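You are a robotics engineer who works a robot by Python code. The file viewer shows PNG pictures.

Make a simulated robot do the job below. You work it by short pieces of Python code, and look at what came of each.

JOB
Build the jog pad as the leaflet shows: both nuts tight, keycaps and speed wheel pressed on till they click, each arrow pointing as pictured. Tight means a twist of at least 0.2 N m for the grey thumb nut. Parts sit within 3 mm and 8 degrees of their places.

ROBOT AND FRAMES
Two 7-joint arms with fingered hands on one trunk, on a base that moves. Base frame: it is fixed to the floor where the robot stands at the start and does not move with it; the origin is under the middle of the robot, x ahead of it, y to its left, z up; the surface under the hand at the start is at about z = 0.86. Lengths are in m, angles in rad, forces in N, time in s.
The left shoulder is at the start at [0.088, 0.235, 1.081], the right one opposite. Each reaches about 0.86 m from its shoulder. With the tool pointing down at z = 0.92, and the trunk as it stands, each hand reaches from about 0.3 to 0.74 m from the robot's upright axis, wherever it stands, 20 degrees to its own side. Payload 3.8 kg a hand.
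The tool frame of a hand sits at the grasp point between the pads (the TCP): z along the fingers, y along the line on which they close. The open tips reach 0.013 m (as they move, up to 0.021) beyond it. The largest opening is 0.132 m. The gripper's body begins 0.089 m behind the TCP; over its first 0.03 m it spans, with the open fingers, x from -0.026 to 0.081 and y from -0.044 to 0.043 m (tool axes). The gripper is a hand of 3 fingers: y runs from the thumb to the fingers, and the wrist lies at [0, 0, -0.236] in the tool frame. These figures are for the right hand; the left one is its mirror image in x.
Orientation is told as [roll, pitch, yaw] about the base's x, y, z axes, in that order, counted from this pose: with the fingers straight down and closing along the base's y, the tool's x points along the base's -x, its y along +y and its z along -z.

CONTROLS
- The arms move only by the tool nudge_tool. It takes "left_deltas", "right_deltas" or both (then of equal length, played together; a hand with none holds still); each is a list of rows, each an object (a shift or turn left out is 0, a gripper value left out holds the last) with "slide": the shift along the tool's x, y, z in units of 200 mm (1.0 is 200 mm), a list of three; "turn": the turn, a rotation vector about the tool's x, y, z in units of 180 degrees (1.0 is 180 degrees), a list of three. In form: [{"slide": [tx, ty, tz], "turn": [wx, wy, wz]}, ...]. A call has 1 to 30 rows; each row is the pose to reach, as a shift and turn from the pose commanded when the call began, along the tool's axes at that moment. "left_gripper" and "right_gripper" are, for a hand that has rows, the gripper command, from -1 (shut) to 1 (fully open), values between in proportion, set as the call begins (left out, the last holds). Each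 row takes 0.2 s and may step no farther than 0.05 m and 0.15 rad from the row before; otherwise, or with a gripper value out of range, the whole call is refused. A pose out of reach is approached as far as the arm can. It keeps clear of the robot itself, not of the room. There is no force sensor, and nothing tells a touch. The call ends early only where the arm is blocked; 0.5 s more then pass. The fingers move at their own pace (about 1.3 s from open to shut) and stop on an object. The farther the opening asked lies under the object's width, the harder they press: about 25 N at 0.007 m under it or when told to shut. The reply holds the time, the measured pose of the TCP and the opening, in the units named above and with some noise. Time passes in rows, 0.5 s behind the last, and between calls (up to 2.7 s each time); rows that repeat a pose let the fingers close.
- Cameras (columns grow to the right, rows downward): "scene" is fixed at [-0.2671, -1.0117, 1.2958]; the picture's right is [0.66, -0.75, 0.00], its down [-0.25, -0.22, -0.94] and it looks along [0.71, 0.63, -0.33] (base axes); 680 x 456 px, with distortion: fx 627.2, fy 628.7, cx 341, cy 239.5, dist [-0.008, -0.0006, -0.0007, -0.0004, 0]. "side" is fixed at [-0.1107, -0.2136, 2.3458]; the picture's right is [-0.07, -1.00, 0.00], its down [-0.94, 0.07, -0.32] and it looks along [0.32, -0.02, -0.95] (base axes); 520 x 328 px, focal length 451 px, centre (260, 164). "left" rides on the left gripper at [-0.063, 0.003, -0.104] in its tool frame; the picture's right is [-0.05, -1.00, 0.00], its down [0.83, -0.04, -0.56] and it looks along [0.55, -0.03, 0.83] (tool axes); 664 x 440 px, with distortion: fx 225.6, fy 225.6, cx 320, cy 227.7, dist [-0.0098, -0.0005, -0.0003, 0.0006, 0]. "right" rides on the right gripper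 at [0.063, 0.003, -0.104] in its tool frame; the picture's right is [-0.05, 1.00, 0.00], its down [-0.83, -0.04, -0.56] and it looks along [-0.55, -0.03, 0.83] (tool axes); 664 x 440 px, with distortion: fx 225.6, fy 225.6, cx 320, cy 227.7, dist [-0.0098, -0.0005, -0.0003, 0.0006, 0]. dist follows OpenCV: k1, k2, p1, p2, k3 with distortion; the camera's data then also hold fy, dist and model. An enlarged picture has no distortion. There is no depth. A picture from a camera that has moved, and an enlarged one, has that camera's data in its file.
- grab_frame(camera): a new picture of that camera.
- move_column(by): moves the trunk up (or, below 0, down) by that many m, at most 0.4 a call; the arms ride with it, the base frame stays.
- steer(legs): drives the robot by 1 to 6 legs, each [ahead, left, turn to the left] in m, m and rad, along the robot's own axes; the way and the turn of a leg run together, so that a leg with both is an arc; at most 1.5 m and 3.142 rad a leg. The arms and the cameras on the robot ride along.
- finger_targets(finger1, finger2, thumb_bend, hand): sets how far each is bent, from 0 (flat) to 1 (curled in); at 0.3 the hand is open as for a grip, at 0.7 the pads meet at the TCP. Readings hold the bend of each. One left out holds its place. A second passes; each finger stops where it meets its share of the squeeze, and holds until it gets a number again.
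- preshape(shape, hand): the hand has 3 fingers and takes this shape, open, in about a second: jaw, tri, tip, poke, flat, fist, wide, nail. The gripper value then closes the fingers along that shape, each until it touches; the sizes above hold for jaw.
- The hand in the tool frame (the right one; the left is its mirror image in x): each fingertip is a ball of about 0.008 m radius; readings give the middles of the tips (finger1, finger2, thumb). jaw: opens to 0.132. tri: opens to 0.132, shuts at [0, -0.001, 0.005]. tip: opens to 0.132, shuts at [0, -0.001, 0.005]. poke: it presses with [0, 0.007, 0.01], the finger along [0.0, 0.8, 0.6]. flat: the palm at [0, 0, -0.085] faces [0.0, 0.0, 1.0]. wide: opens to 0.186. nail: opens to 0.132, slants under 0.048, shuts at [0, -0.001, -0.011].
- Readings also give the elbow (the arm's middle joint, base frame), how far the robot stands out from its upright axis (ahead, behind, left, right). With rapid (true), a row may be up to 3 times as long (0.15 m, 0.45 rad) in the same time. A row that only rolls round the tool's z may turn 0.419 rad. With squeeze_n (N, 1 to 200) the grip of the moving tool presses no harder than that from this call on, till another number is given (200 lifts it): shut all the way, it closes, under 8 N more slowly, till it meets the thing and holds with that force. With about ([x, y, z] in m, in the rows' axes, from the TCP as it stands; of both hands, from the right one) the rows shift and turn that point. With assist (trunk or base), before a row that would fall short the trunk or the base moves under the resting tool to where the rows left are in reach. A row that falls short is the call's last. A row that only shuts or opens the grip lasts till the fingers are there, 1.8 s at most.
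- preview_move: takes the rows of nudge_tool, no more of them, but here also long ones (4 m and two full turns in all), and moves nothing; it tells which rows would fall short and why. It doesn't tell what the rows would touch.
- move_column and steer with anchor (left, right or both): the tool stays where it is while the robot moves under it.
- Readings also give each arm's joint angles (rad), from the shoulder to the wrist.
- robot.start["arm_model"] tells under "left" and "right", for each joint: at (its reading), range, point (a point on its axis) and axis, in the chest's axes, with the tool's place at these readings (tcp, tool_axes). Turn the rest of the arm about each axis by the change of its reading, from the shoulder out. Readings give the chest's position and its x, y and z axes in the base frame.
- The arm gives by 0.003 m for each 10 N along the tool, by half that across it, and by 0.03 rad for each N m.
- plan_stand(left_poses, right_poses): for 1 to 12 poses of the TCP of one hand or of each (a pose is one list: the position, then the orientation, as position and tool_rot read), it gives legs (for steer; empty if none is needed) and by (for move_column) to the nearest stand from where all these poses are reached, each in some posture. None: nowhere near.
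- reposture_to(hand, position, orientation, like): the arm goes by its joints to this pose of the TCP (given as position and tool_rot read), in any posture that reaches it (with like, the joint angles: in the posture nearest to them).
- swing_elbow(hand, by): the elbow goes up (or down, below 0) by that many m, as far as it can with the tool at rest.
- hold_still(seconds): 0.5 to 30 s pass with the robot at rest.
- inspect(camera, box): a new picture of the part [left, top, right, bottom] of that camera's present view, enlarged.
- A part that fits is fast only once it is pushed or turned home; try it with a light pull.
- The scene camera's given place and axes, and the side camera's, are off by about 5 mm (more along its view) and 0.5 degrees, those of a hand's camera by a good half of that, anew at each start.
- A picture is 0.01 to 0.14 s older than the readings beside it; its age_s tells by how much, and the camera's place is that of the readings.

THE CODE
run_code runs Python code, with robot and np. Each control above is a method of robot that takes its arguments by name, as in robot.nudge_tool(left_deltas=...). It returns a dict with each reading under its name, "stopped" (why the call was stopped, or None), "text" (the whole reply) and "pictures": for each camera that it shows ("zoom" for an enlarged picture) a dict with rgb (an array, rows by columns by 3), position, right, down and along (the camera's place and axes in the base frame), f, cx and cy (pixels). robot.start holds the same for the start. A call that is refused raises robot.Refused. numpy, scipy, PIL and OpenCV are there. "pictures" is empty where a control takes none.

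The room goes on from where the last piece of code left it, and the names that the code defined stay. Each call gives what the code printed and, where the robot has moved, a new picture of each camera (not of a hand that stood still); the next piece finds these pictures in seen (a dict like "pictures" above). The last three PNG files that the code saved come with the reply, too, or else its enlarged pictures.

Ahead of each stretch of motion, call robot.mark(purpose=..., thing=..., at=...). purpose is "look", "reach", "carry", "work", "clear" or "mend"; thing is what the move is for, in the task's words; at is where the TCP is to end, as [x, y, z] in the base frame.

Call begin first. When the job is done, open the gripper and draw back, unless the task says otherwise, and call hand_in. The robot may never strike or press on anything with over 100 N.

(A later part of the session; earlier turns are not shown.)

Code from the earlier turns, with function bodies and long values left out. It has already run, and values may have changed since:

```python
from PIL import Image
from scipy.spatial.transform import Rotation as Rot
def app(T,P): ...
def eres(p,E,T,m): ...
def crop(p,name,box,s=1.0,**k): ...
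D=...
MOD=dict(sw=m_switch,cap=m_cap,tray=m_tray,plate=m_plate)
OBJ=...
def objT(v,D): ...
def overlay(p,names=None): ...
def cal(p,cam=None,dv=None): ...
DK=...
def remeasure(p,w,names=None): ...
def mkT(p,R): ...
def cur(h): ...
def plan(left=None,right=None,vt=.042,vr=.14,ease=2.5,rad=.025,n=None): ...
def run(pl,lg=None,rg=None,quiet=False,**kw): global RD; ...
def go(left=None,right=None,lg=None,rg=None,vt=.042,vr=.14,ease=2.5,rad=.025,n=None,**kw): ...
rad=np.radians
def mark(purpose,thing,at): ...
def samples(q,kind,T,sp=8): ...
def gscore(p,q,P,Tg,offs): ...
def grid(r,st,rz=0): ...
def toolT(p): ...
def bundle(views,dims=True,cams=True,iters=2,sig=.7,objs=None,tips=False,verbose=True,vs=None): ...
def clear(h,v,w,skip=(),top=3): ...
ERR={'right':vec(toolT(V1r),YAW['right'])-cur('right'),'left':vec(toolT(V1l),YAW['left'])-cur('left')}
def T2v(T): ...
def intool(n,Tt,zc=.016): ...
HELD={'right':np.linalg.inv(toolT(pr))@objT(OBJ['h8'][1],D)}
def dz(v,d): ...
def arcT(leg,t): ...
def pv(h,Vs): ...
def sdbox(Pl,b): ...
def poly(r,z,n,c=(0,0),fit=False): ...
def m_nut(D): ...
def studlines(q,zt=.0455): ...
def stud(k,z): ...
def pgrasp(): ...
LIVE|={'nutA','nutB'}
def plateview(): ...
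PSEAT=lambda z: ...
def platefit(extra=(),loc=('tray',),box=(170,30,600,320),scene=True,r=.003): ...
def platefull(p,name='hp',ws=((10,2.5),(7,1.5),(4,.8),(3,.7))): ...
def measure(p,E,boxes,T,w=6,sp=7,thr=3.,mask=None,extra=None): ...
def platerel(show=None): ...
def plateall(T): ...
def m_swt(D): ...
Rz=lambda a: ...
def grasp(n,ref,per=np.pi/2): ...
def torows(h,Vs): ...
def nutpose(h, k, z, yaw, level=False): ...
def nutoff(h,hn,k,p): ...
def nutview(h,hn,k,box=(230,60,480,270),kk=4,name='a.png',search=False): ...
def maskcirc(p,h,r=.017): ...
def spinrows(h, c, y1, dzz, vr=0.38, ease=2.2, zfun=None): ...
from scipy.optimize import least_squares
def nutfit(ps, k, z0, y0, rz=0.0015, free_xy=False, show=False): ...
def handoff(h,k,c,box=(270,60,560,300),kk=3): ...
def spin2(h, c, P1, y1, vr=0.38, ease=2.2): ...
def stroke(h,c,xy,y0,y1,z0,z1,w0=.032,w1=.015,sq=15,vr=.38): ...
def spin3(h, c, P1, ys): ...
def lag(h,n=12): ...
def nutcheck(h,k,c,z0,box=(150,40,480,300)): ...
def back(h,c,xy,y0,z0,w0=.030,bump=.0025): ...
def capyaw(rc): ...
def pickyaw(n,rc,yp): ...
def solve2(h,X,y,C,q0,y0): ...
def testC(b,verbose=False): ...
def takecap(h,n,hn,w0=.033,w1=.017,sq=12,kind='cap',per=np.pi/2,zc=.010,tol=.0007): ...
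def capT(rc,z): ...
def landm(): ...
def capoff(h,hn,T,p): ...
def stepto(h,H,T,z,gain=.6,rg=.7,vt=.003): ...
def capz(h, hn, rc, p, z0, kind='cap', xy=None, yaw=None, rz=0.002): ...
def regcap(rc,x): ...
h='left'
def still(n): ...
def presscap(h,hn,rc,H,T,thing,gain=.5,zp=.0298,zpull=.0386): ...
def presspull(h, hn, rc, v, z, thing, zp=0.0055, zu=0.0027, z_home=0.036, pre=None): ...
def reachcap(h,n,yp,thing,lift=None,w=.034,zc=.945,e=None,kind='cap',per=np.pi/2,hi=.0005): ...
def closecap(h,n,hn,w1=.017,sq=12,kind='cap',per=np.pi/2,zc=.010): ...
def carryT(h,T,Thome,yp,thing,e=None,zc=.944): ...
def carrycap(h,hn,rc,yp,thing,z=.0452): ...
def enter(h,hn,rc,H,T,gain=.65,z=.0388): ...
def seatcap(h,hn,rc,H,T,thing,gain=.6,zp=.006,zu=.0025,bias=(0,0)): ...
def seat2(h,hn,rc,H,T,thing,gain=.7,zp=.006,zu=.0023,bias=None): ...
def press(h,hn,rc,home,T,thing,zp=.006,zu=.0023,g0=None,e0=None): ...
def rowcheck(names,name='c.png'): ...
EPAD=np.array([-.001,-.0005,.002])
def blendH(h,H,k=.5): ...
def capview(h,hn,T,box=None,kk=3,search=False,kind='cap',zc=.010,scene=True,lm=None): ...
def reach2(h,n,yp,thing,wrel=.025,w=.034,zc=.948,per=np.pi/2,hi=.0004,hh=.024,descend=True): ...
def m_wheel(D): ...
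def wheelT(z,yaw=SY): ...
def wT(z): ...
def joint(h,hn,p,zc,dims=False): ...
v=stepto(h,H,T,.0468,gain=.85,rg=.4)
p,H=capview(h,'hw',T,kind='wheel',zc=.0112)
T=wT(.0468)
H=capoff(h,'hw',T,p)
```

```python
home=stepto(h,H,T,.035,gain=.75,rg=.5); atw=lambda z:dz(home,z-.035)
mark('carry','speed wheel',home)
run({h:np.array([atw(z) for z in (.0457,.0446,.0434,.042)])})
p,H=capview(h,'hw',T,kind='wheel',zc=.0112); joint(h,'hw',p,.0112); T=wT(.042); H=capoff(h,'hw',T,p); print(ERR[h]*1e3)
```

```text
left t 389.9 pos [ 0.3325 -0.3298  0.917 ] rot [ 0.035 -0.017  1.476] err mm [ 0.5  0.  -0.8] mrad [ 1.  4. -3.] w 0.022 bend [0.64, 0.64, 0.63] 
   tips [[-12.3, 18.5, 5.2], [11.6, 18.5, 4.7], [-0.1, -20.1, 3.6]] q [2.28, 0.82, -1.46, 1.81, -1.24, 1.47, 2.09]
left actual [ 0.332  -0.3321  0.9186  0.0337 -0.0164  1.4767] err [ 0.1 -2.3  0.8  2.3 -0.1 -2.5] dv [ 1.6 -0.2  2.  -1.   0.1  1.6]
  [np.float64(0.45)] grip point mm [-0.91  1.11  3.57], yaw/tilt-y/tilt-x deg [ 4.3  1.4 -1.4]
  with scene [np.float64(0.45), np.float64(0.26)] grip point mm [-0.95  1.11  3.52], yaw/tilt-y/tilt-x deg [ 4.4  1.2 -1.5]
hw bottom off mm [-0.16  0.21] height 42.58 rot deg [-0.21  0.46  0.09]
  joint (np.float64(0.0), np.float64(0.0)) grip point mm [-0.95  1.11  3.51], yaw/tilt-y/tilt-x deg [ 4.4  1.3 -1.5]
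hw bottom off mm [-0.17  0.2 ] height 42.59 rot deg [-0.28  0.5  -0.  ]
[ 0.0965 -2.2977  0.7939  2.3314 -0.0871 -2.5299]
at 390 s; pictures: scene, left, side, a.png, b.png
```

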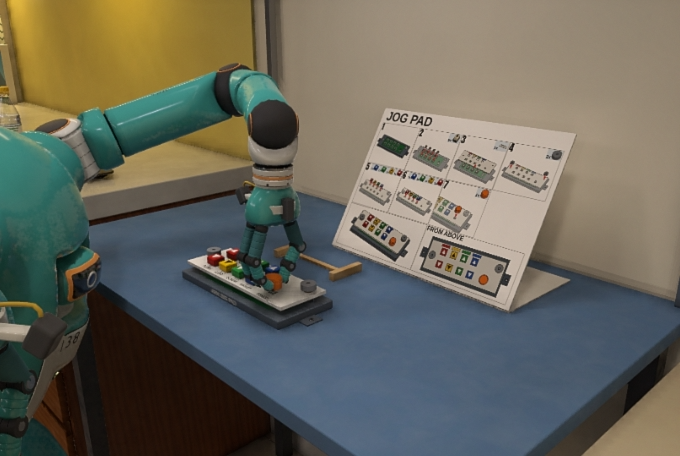

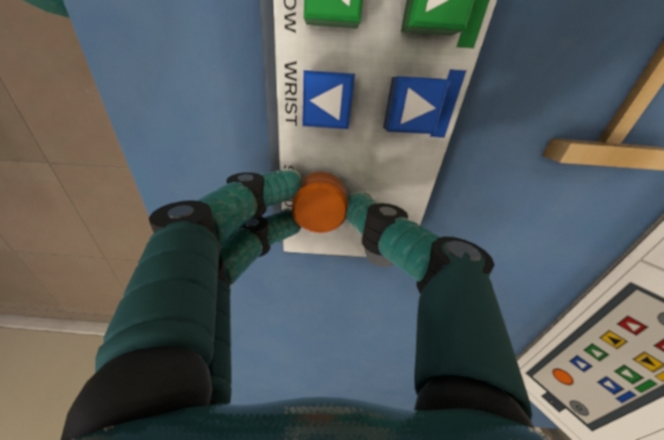

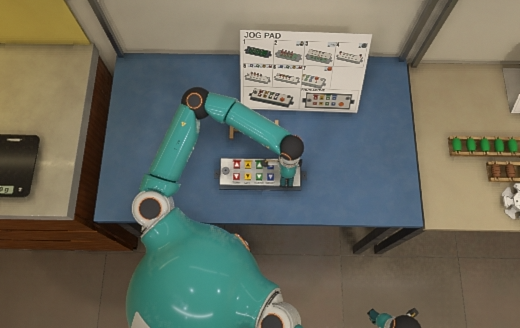

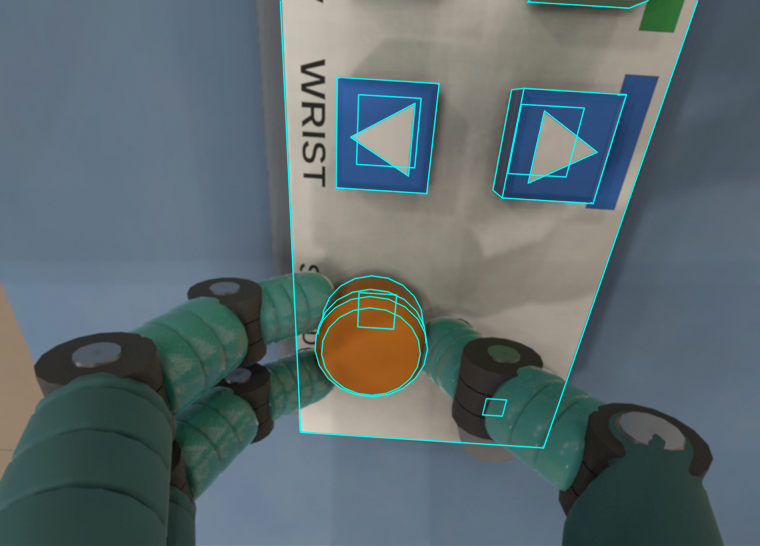

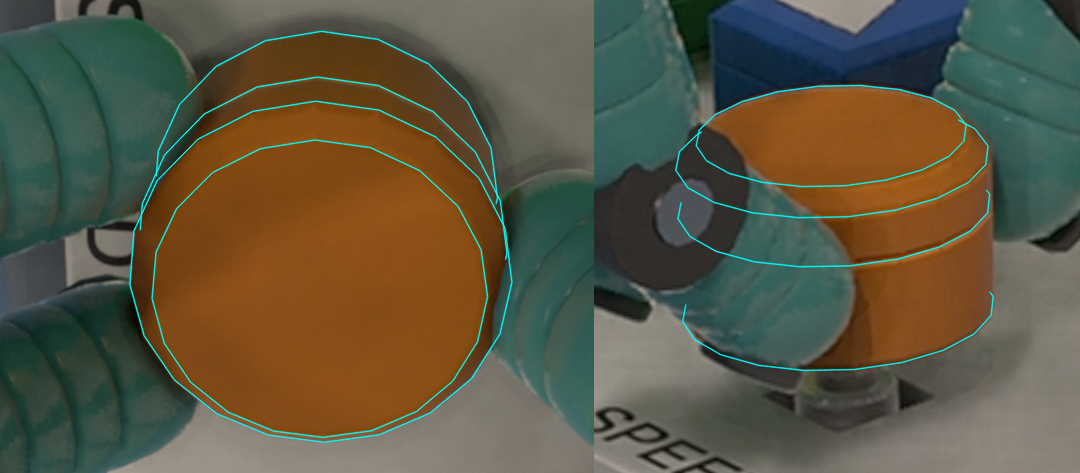

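```python
g0=app(HELD[h],[0,0,.0112])[2]; e0=ERR[h][2]
home=stepto(h,H,T,.035,gain=.5,rg=.3); atw=lambda z:dz(home,z-.035)
mark('work','speed wheel',home)
run({h:np.array([atw(z) for z in (.041,.0388,.0365,.034,.0315,.0295,.0285)])})
p,H=capview(h,'hw',T,kind='wheel',zc=.0112); joint(h,'hw',p,.0112); T=wT(.035); H=capoff(h,'hw',T,p); print(ERR[h]*1e3,'fingers',(app(HELD[h],[0,0,.0112])[2]-g0)*1e3,'arm',(ERR[h][2]-e0)*1e3)
```

```text
left t 391.5 pos [ 0.3327 -0.3316  0.9092] rot [ 0.033 -0.013  1.475] err mm [ 0.7 -1.6  5.5] mrad [-5.  5. -4.] w 0.0224 bend [0.64, 0.64, 0.63] 
   tips [[-12.3, 17.9, 4.8], [11.6, 18.5, 4.7], [0.0, -18.5, 3.9]] q [2.26, 0.81, -1.47, 1.82, -1.26, 1.46, 2.1]
left actual [ 0.332  -0.3327  0.9086  0.0329 -0.0154  1.4772] err [ 0.  -2.8  4.9  4.   2.7 -2. ] dv [-0.2  0.6 -0.  -0.1 -0.9  0.6]
  [np.float64(0.32)] grip point mm [-1.46  1.19  0.8 ], yaw/tilt-y/tilt-x deg [ 4.7  1.1 -2. ]
  with scene [np.float64(0.33), np.float64(0.33)] grip point mm [-1.37  1.17  0.97], yaw/tilt-y/tilt-x deg [ 4.8  1.3 -2.2]
hw bottom off mm [ 0.04 -0.07] height 35.13 rot deg [-0.48 -0.29  0.42]
  joint (np.float64(0.0), np.float64(0.0)) grip point mm [-1.35  1.16  0.97], yaw/tilt-y/tilt-x deg [ 4.8  1.4 -2.3]
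hw bottom off mm [ 0.06 -0.09] height 35.13 rot deg [-0.55 -0.34  0.  ]
[ 0.0459 -2.7704  4.8839  4.012   2.654  -2.0121] fingers -2.5360063279956555 arm 4.089981919225494
at 392 s; pictures: scene, left, side, a.png, b.png
```

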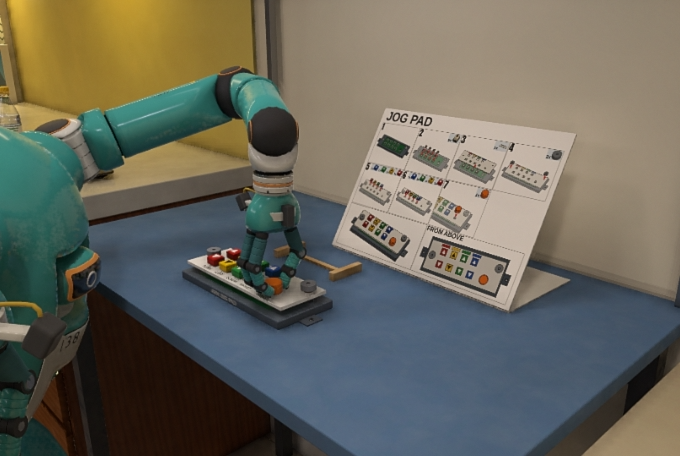

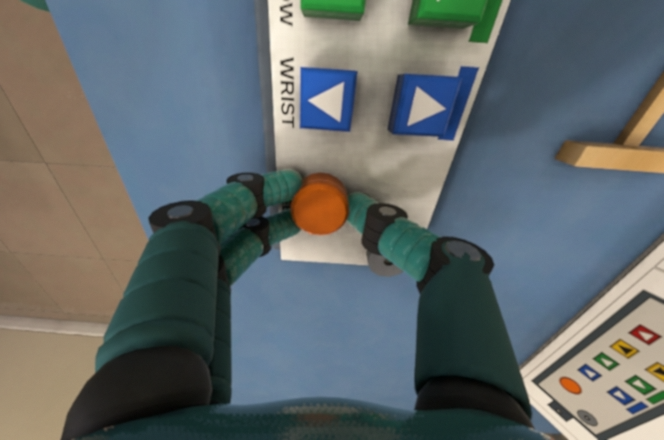

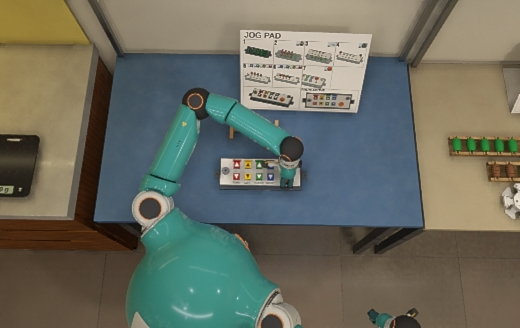

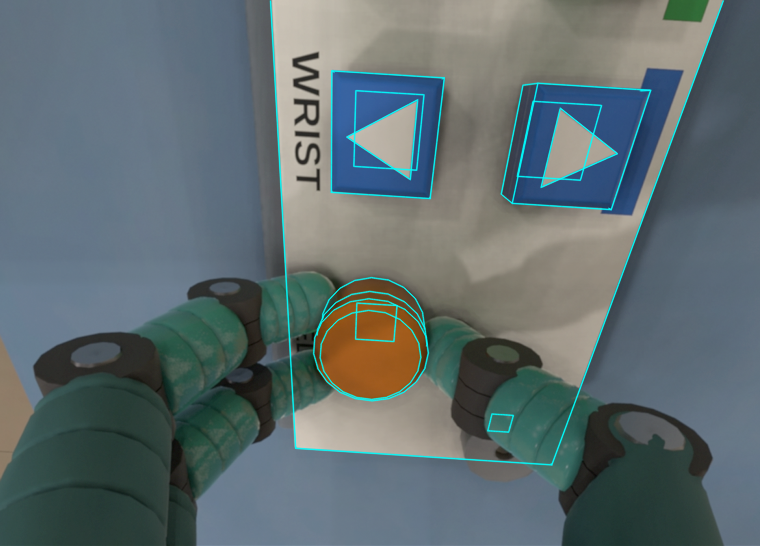

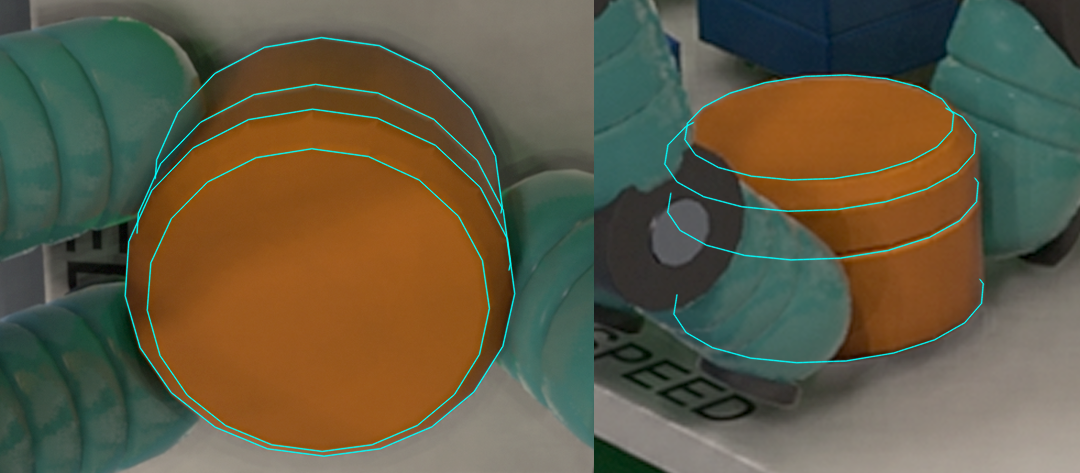

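```python
mark('work','speed wheel',atw(.0365))
run({h:np.array([atw(z) for z in (.0305,.0335,.0355,.0365)])})
p,H=capview(h,'hw',T,kind='wheel',zc=.0112); joint(h,'hw',p,.0112); T=wT(.035); H=capoff(h,'hw',T,p); print(ERR[h]*1e3,'fingers',(app(HELD[h],[0,0,.0112])[2]-g0)*1e3,'arm',(ERR[h][2]-e0)*1e3)
```

```text
left t 392.4 pos [ 0.3324 -0.3304  0.9097] rot [ 0.035 -0.017  1.475] err mm [ 0.4 -0.4 -2. ] mrad [-0.  6. -4.] w 0.0218 bend [0.63, 0.64, 0.63] 
   tips [[-12.1, 19.1, 5.5], [11.6, 18.5, 4.7], [0.1, -20.3, 4.3]] q [2.26, 0.81, -1.47, 1.81, -1.25, 1.46, 2.1]
left actual [ 0.3322 -0.3326  0.9103  0.0353 -0.0202  1.477 ] err [ 0.2 -2.7 -1.4  6.4 -2.2 -2.2] dv [0.7 0.4 0.8 0.  0.2 1.6]
  [np.float64(0.35)] grip point mm [-1.25  1.26  2.56], yaw/tilt-y/tilt-x deg [ 4.6  1.5 -2.1]
  with scene [np.float64(0.34), np.float64(0.47)] grip point mm [-1.2   1.25  2.65], yaw/tilt-y/tilt-x deg [ 4.7  1.5 -2.2]
hw bottom off mm [ 0.03 -0.06] height 35.14 rot deg [-0.39 -0.17 -0.1 ]
  joint (np.float64(0.0), np.float64(0.0)) grip point mm [-1.19  1.25  2.65], yaw/tilt-y/tilt-x deg [ 4.8  1.6 -2.3]
hw bottom off mm [ 0.05 -0.08] height 35.14 rot deg [-0.48 -0.23  0.  ]
[ 0.2174 -2.6644 -1.4339  6.3772 -2.1667 -2.2386] fingers -0.8550273141915421 arm -2.227740452872662
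at 392 s; pictures: scene, side, a.png, b.png
```

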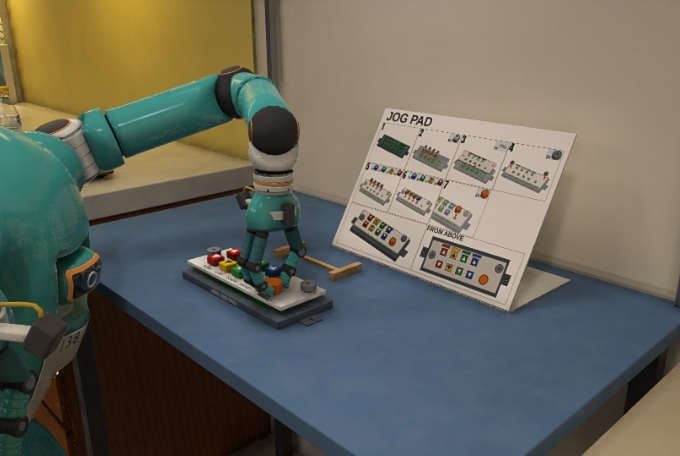

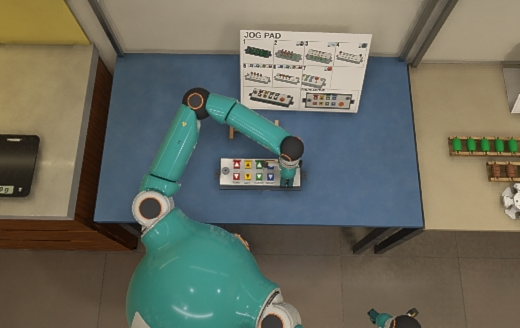

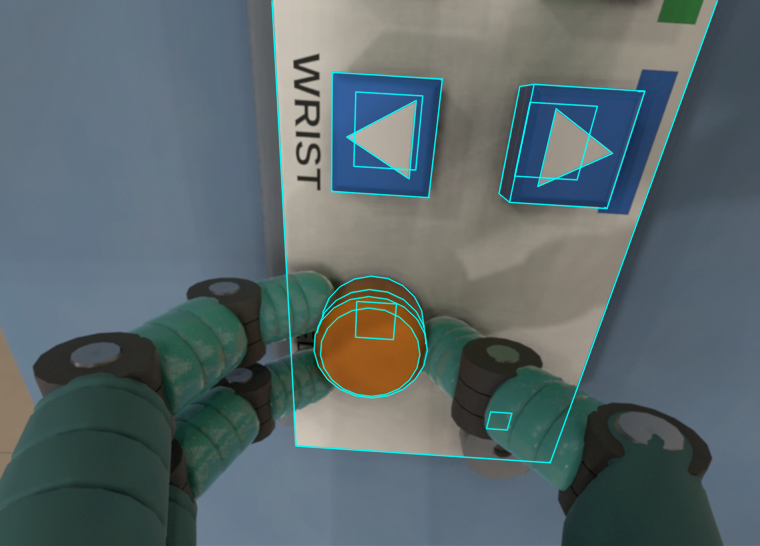

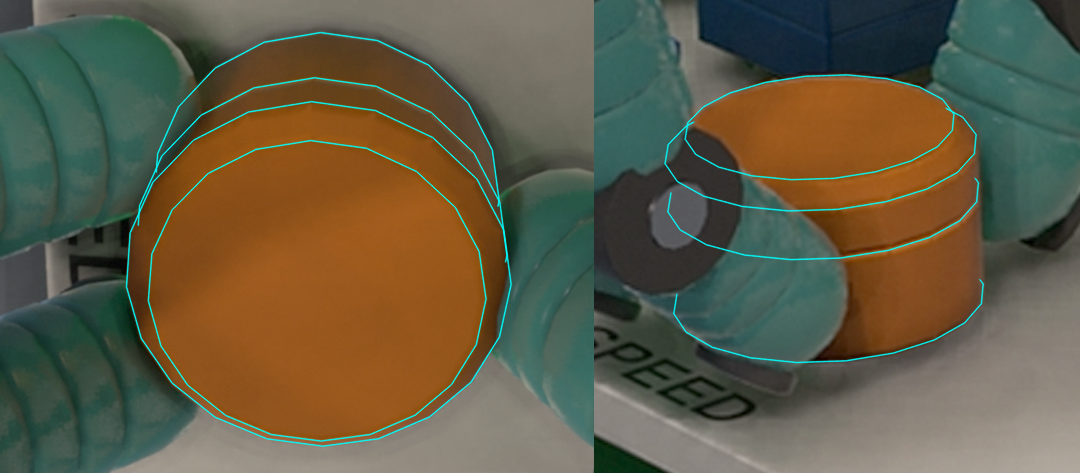

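```python
OBJ['wheelS']=['wheel',OBJ['hw'][1].copy()]
n0=atw(.0338)
print(clear(h,n0,.036,skip=('hw',),top=5))
end=np.array([.40,-.12,1.0,0,0,1.0])
pl=plan(left=[dz(n0,.05),end])
V=pl['left']; print(len(V)); print(V.round(3))
print(pv(h,V))
for v in V: print(clear(h,v,.036,skip=('hw',)))
print(LIVE)
```

```text
[(0.5, 'plate/T'), (16.1, 'nutR/T'), (20.5, 'k13/F'), (27.6, 'k03/T'), (33.2, 'table')]
9
[[ 0.332 -0.33   0.924  0.029 -0.018  1.479]
 [ 0.333 -0.327  0.95   0.028 -0.018  1.472]
 [ 0.343 -0.295  0.966  0.024 -0.015  1.4  ]
 [ 0.355 -0.26   0.973  0.019 -0.012  1.319]
 [ 0.366 -0.225  0.98   0.014 -0.009  1.239]
 [ 0.378 -0.189  0.986  0.01  -0.006  1.158]
 [ 0.389 -0.154  0.993  0.005 -0.003  1.077]
 [ 0.397 -0.13   0.998  0.001 -0.001  1.023]
 [ 0.4   -0.12   1.     0.     0.     1.   ]]
every row is in reach
None
[(15.3, 'plate/T'), (19.5, 'nutR/T'), (22.5, 'k13/F')]
[(37.1, 'k13/F'), (38.3, 'nutR/T'), (40.4, 'k03/T')]
[(42.8, 'k03/T'), (43.8, 'k13/F'), (50.0, 'k12/F')]
[(50.0, 'k12/F'), (50.0, 'k13/F'), (50.2, 'k02/T')]
[(56.7, 'k11/F'), (56.8, 'k12/F'), (57.1, 'k02/T')]
[(63.4, 'k10/F'), (63.6, 'k11/F'), (64.4, 'k01/T')]
[(70.5, 'k10/F'), (70.9, 'nutL/F'), (72.5, 'k00/T')]
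[(75.5, 'nutL/F'), (80.6, 'k00/T'), (82.0, 'k10/F')]
[(77.6, 'nutL/F'), (85.5, 'k00/T'), (88.8, 'k10/F')]
{'k01', 'k11', 'nutL', 'k02', 'k10', 'k03', 'k00', 'k12', 'nutR', 'k13', 'plate'}
at 392 s; pictures: scene, side
```

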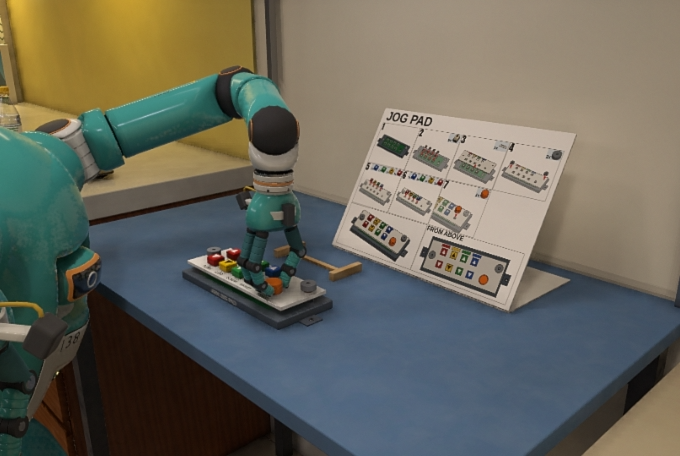

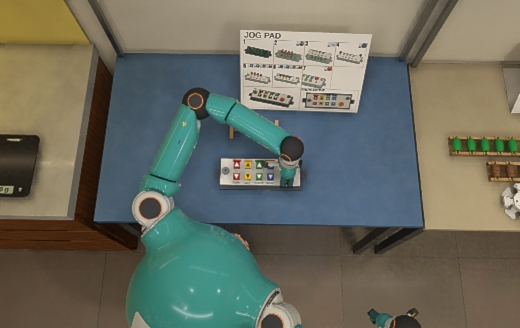

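```python
n0=atw(.0355); print(clear(h,n0,.044,skip=('hw',),top=4))
end=np.array([.38,-.07,1.02,0,0,.95])
mark('clear','speed wheel',end)
V=plan(left=[dz(n0,.06),end])['left']
V=np.vstack([n0,n0,dz(n0,.004),V])
pv(h,V)
run({h:V},lg=.044)
LIVE.add('wheelS')
out=rowcheck(['k00','k01','k02','k03','k10','k11','k12','k13','wheelS'])
```

```text
[(2.3, 'plate/T'), (15.3, 'nutR/T'), (22.7, 'k13/F'), (27.6, 'k03/T')]
every row is in reach
left t 395.4 pos [ 0.3788 -0.0706  1.0206] rot [0.001 0.005 0.949] err mm [-1.2 -0.6  0.6] mrad [-3.  4. -1.] w 0.0435 bend [0.57, 0.57, 0.57] 
   tips [[-11.9, 30.1, 4.9], [12.3, 30.9, 4.6], [0.1, -31.2, 3.7]] q [2.31, 1.69, -1.12, 2.41, -0.89, 1.72, 1.42]
k00 [36.06  0.42 -0.09] 113
k01 [35.98  0.26 -0.09] 118
k02 [36.22 -0.01  0.01] 119
k03 [36.13  0.04 -0.05] 136
k10 [36.18  0.2  -0.07] 121
k11 [36.07  0.1  -0.05] 125
k12 [36.35  0.   -0.01] 131
k13 [36.19  0.01 -0.02] 147
wheelS [35.24  0.01 -0.  ] 118
at 395 s; pictures: scene, left, side, c.png
```

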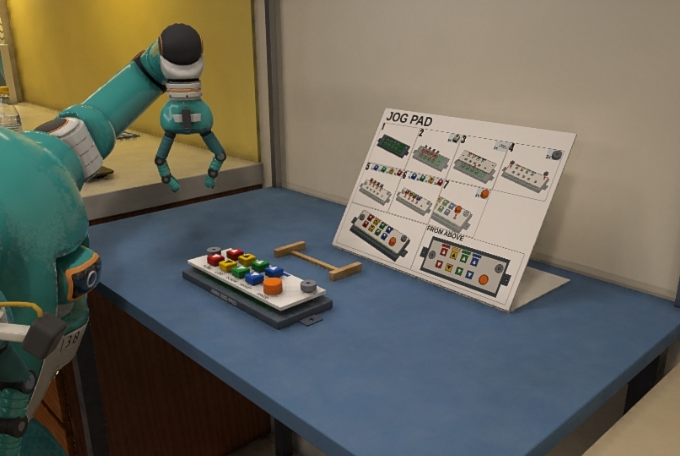

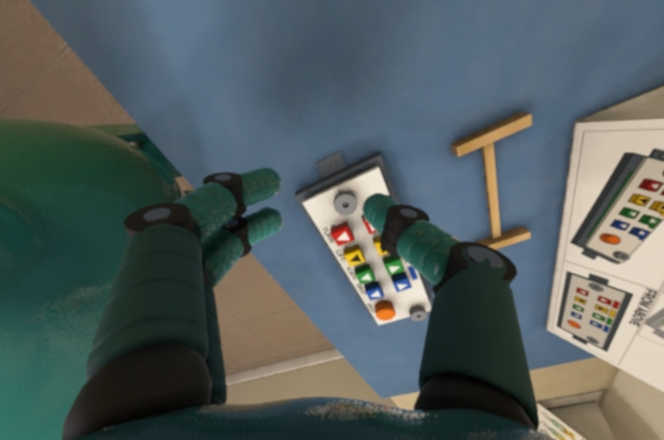

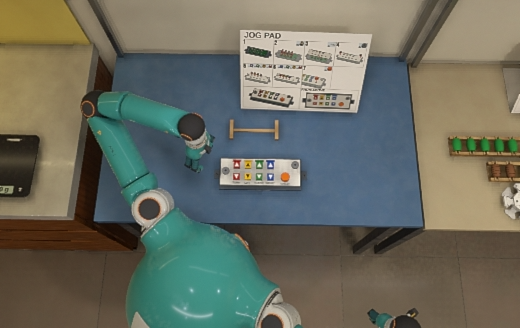

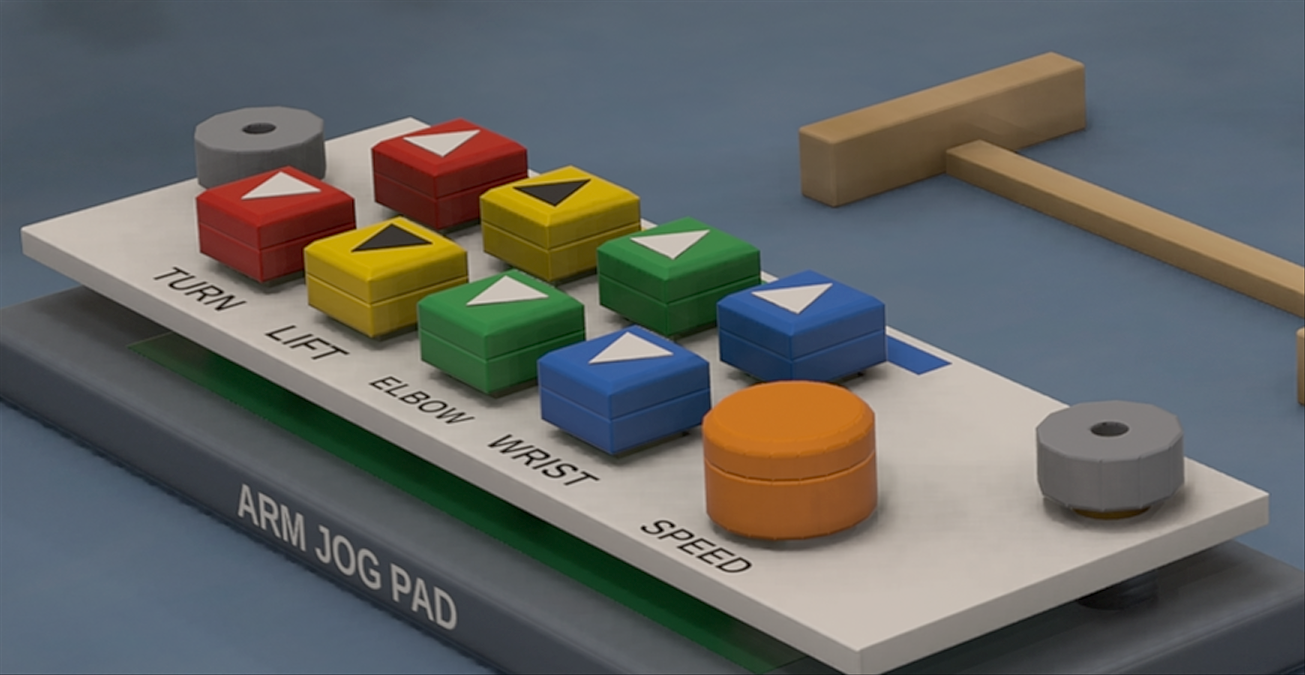

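```python
a=robot.inspect(camera='side',box=[212,142,312,205])['pictures']['zoom']['rgb']
b=robot.inspect(camera='scene',box=[405,220,525,305])['pictures']['zoom']['rgb']
c=robot.inspect(camera='scene',box=[325,100,585,315])['pictures']['zoom']['rgb']
Image.fromarray(a).resize((a.shape[1]*2,a.shape[0]*2),Image.LANCZOS).save('a.png')
Image.fromarray(b).resize((b.shape[1]*3//2,b.shape[0]*3//2),Image.LANCZOS).save('b.png')
Image.fromarray(c).resize((c.shape[1]*2,c.shape[0]*2),Image.LANCZOS).save('c.png')
```

```text
at 395 s; pictures: a.png, b.png, c.png
```

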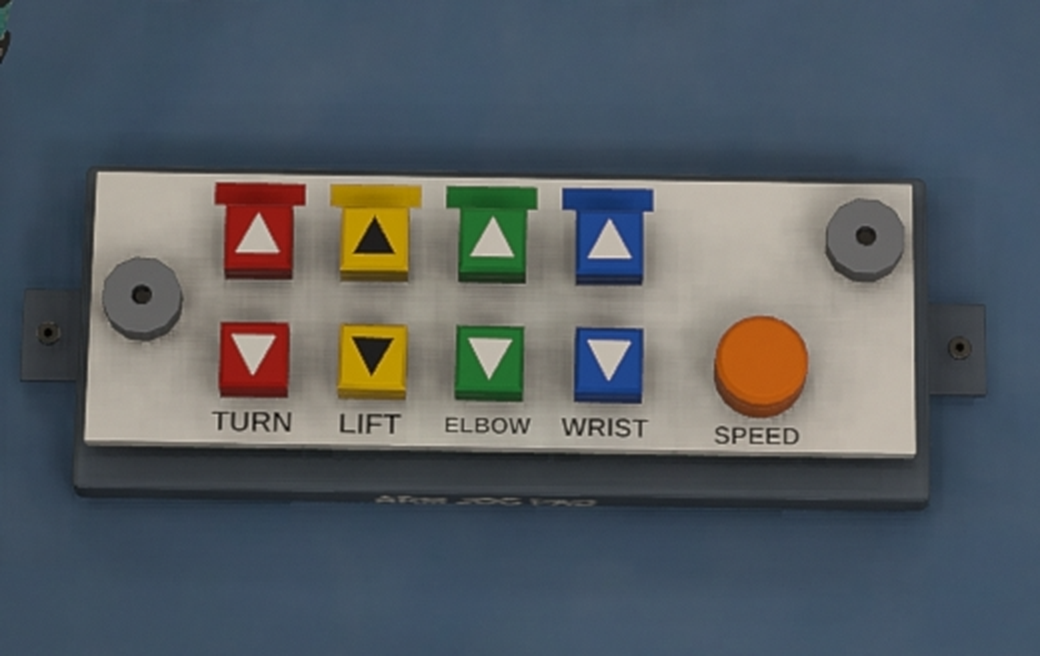

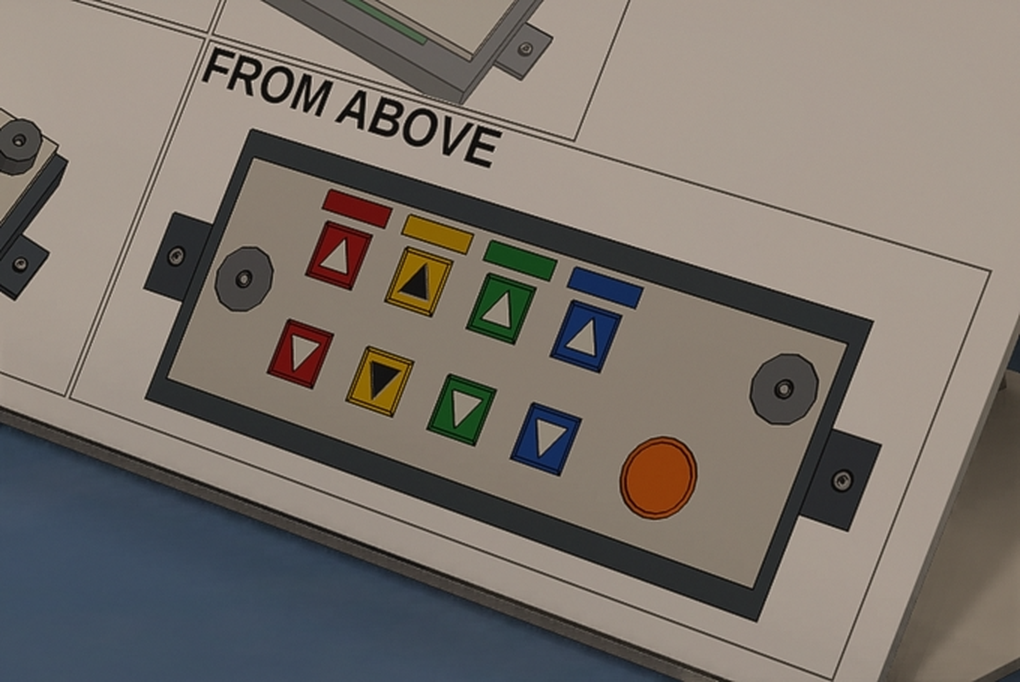

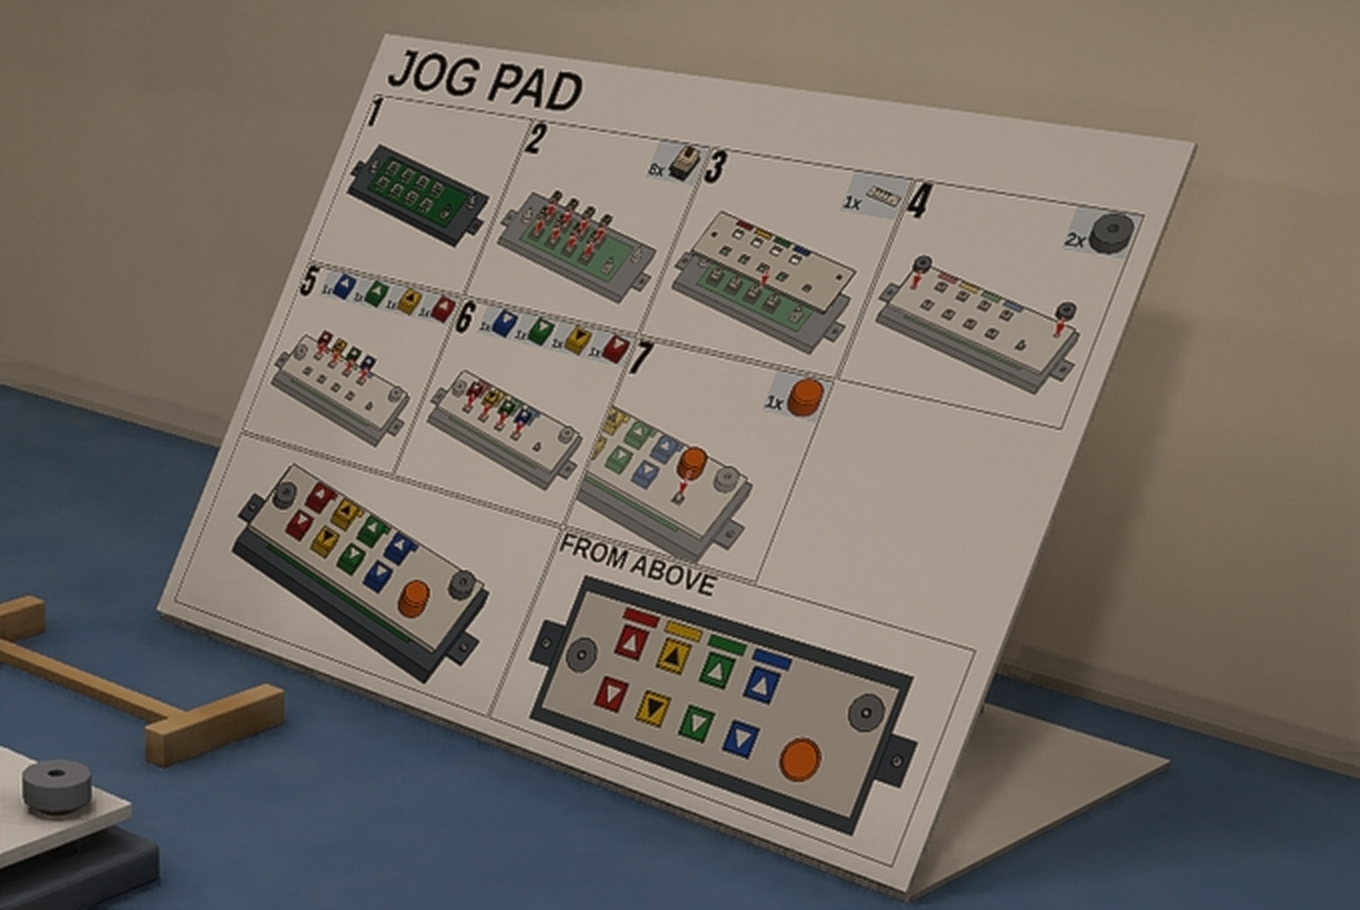

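Request:
hand_in()

```text
Handed in.
```

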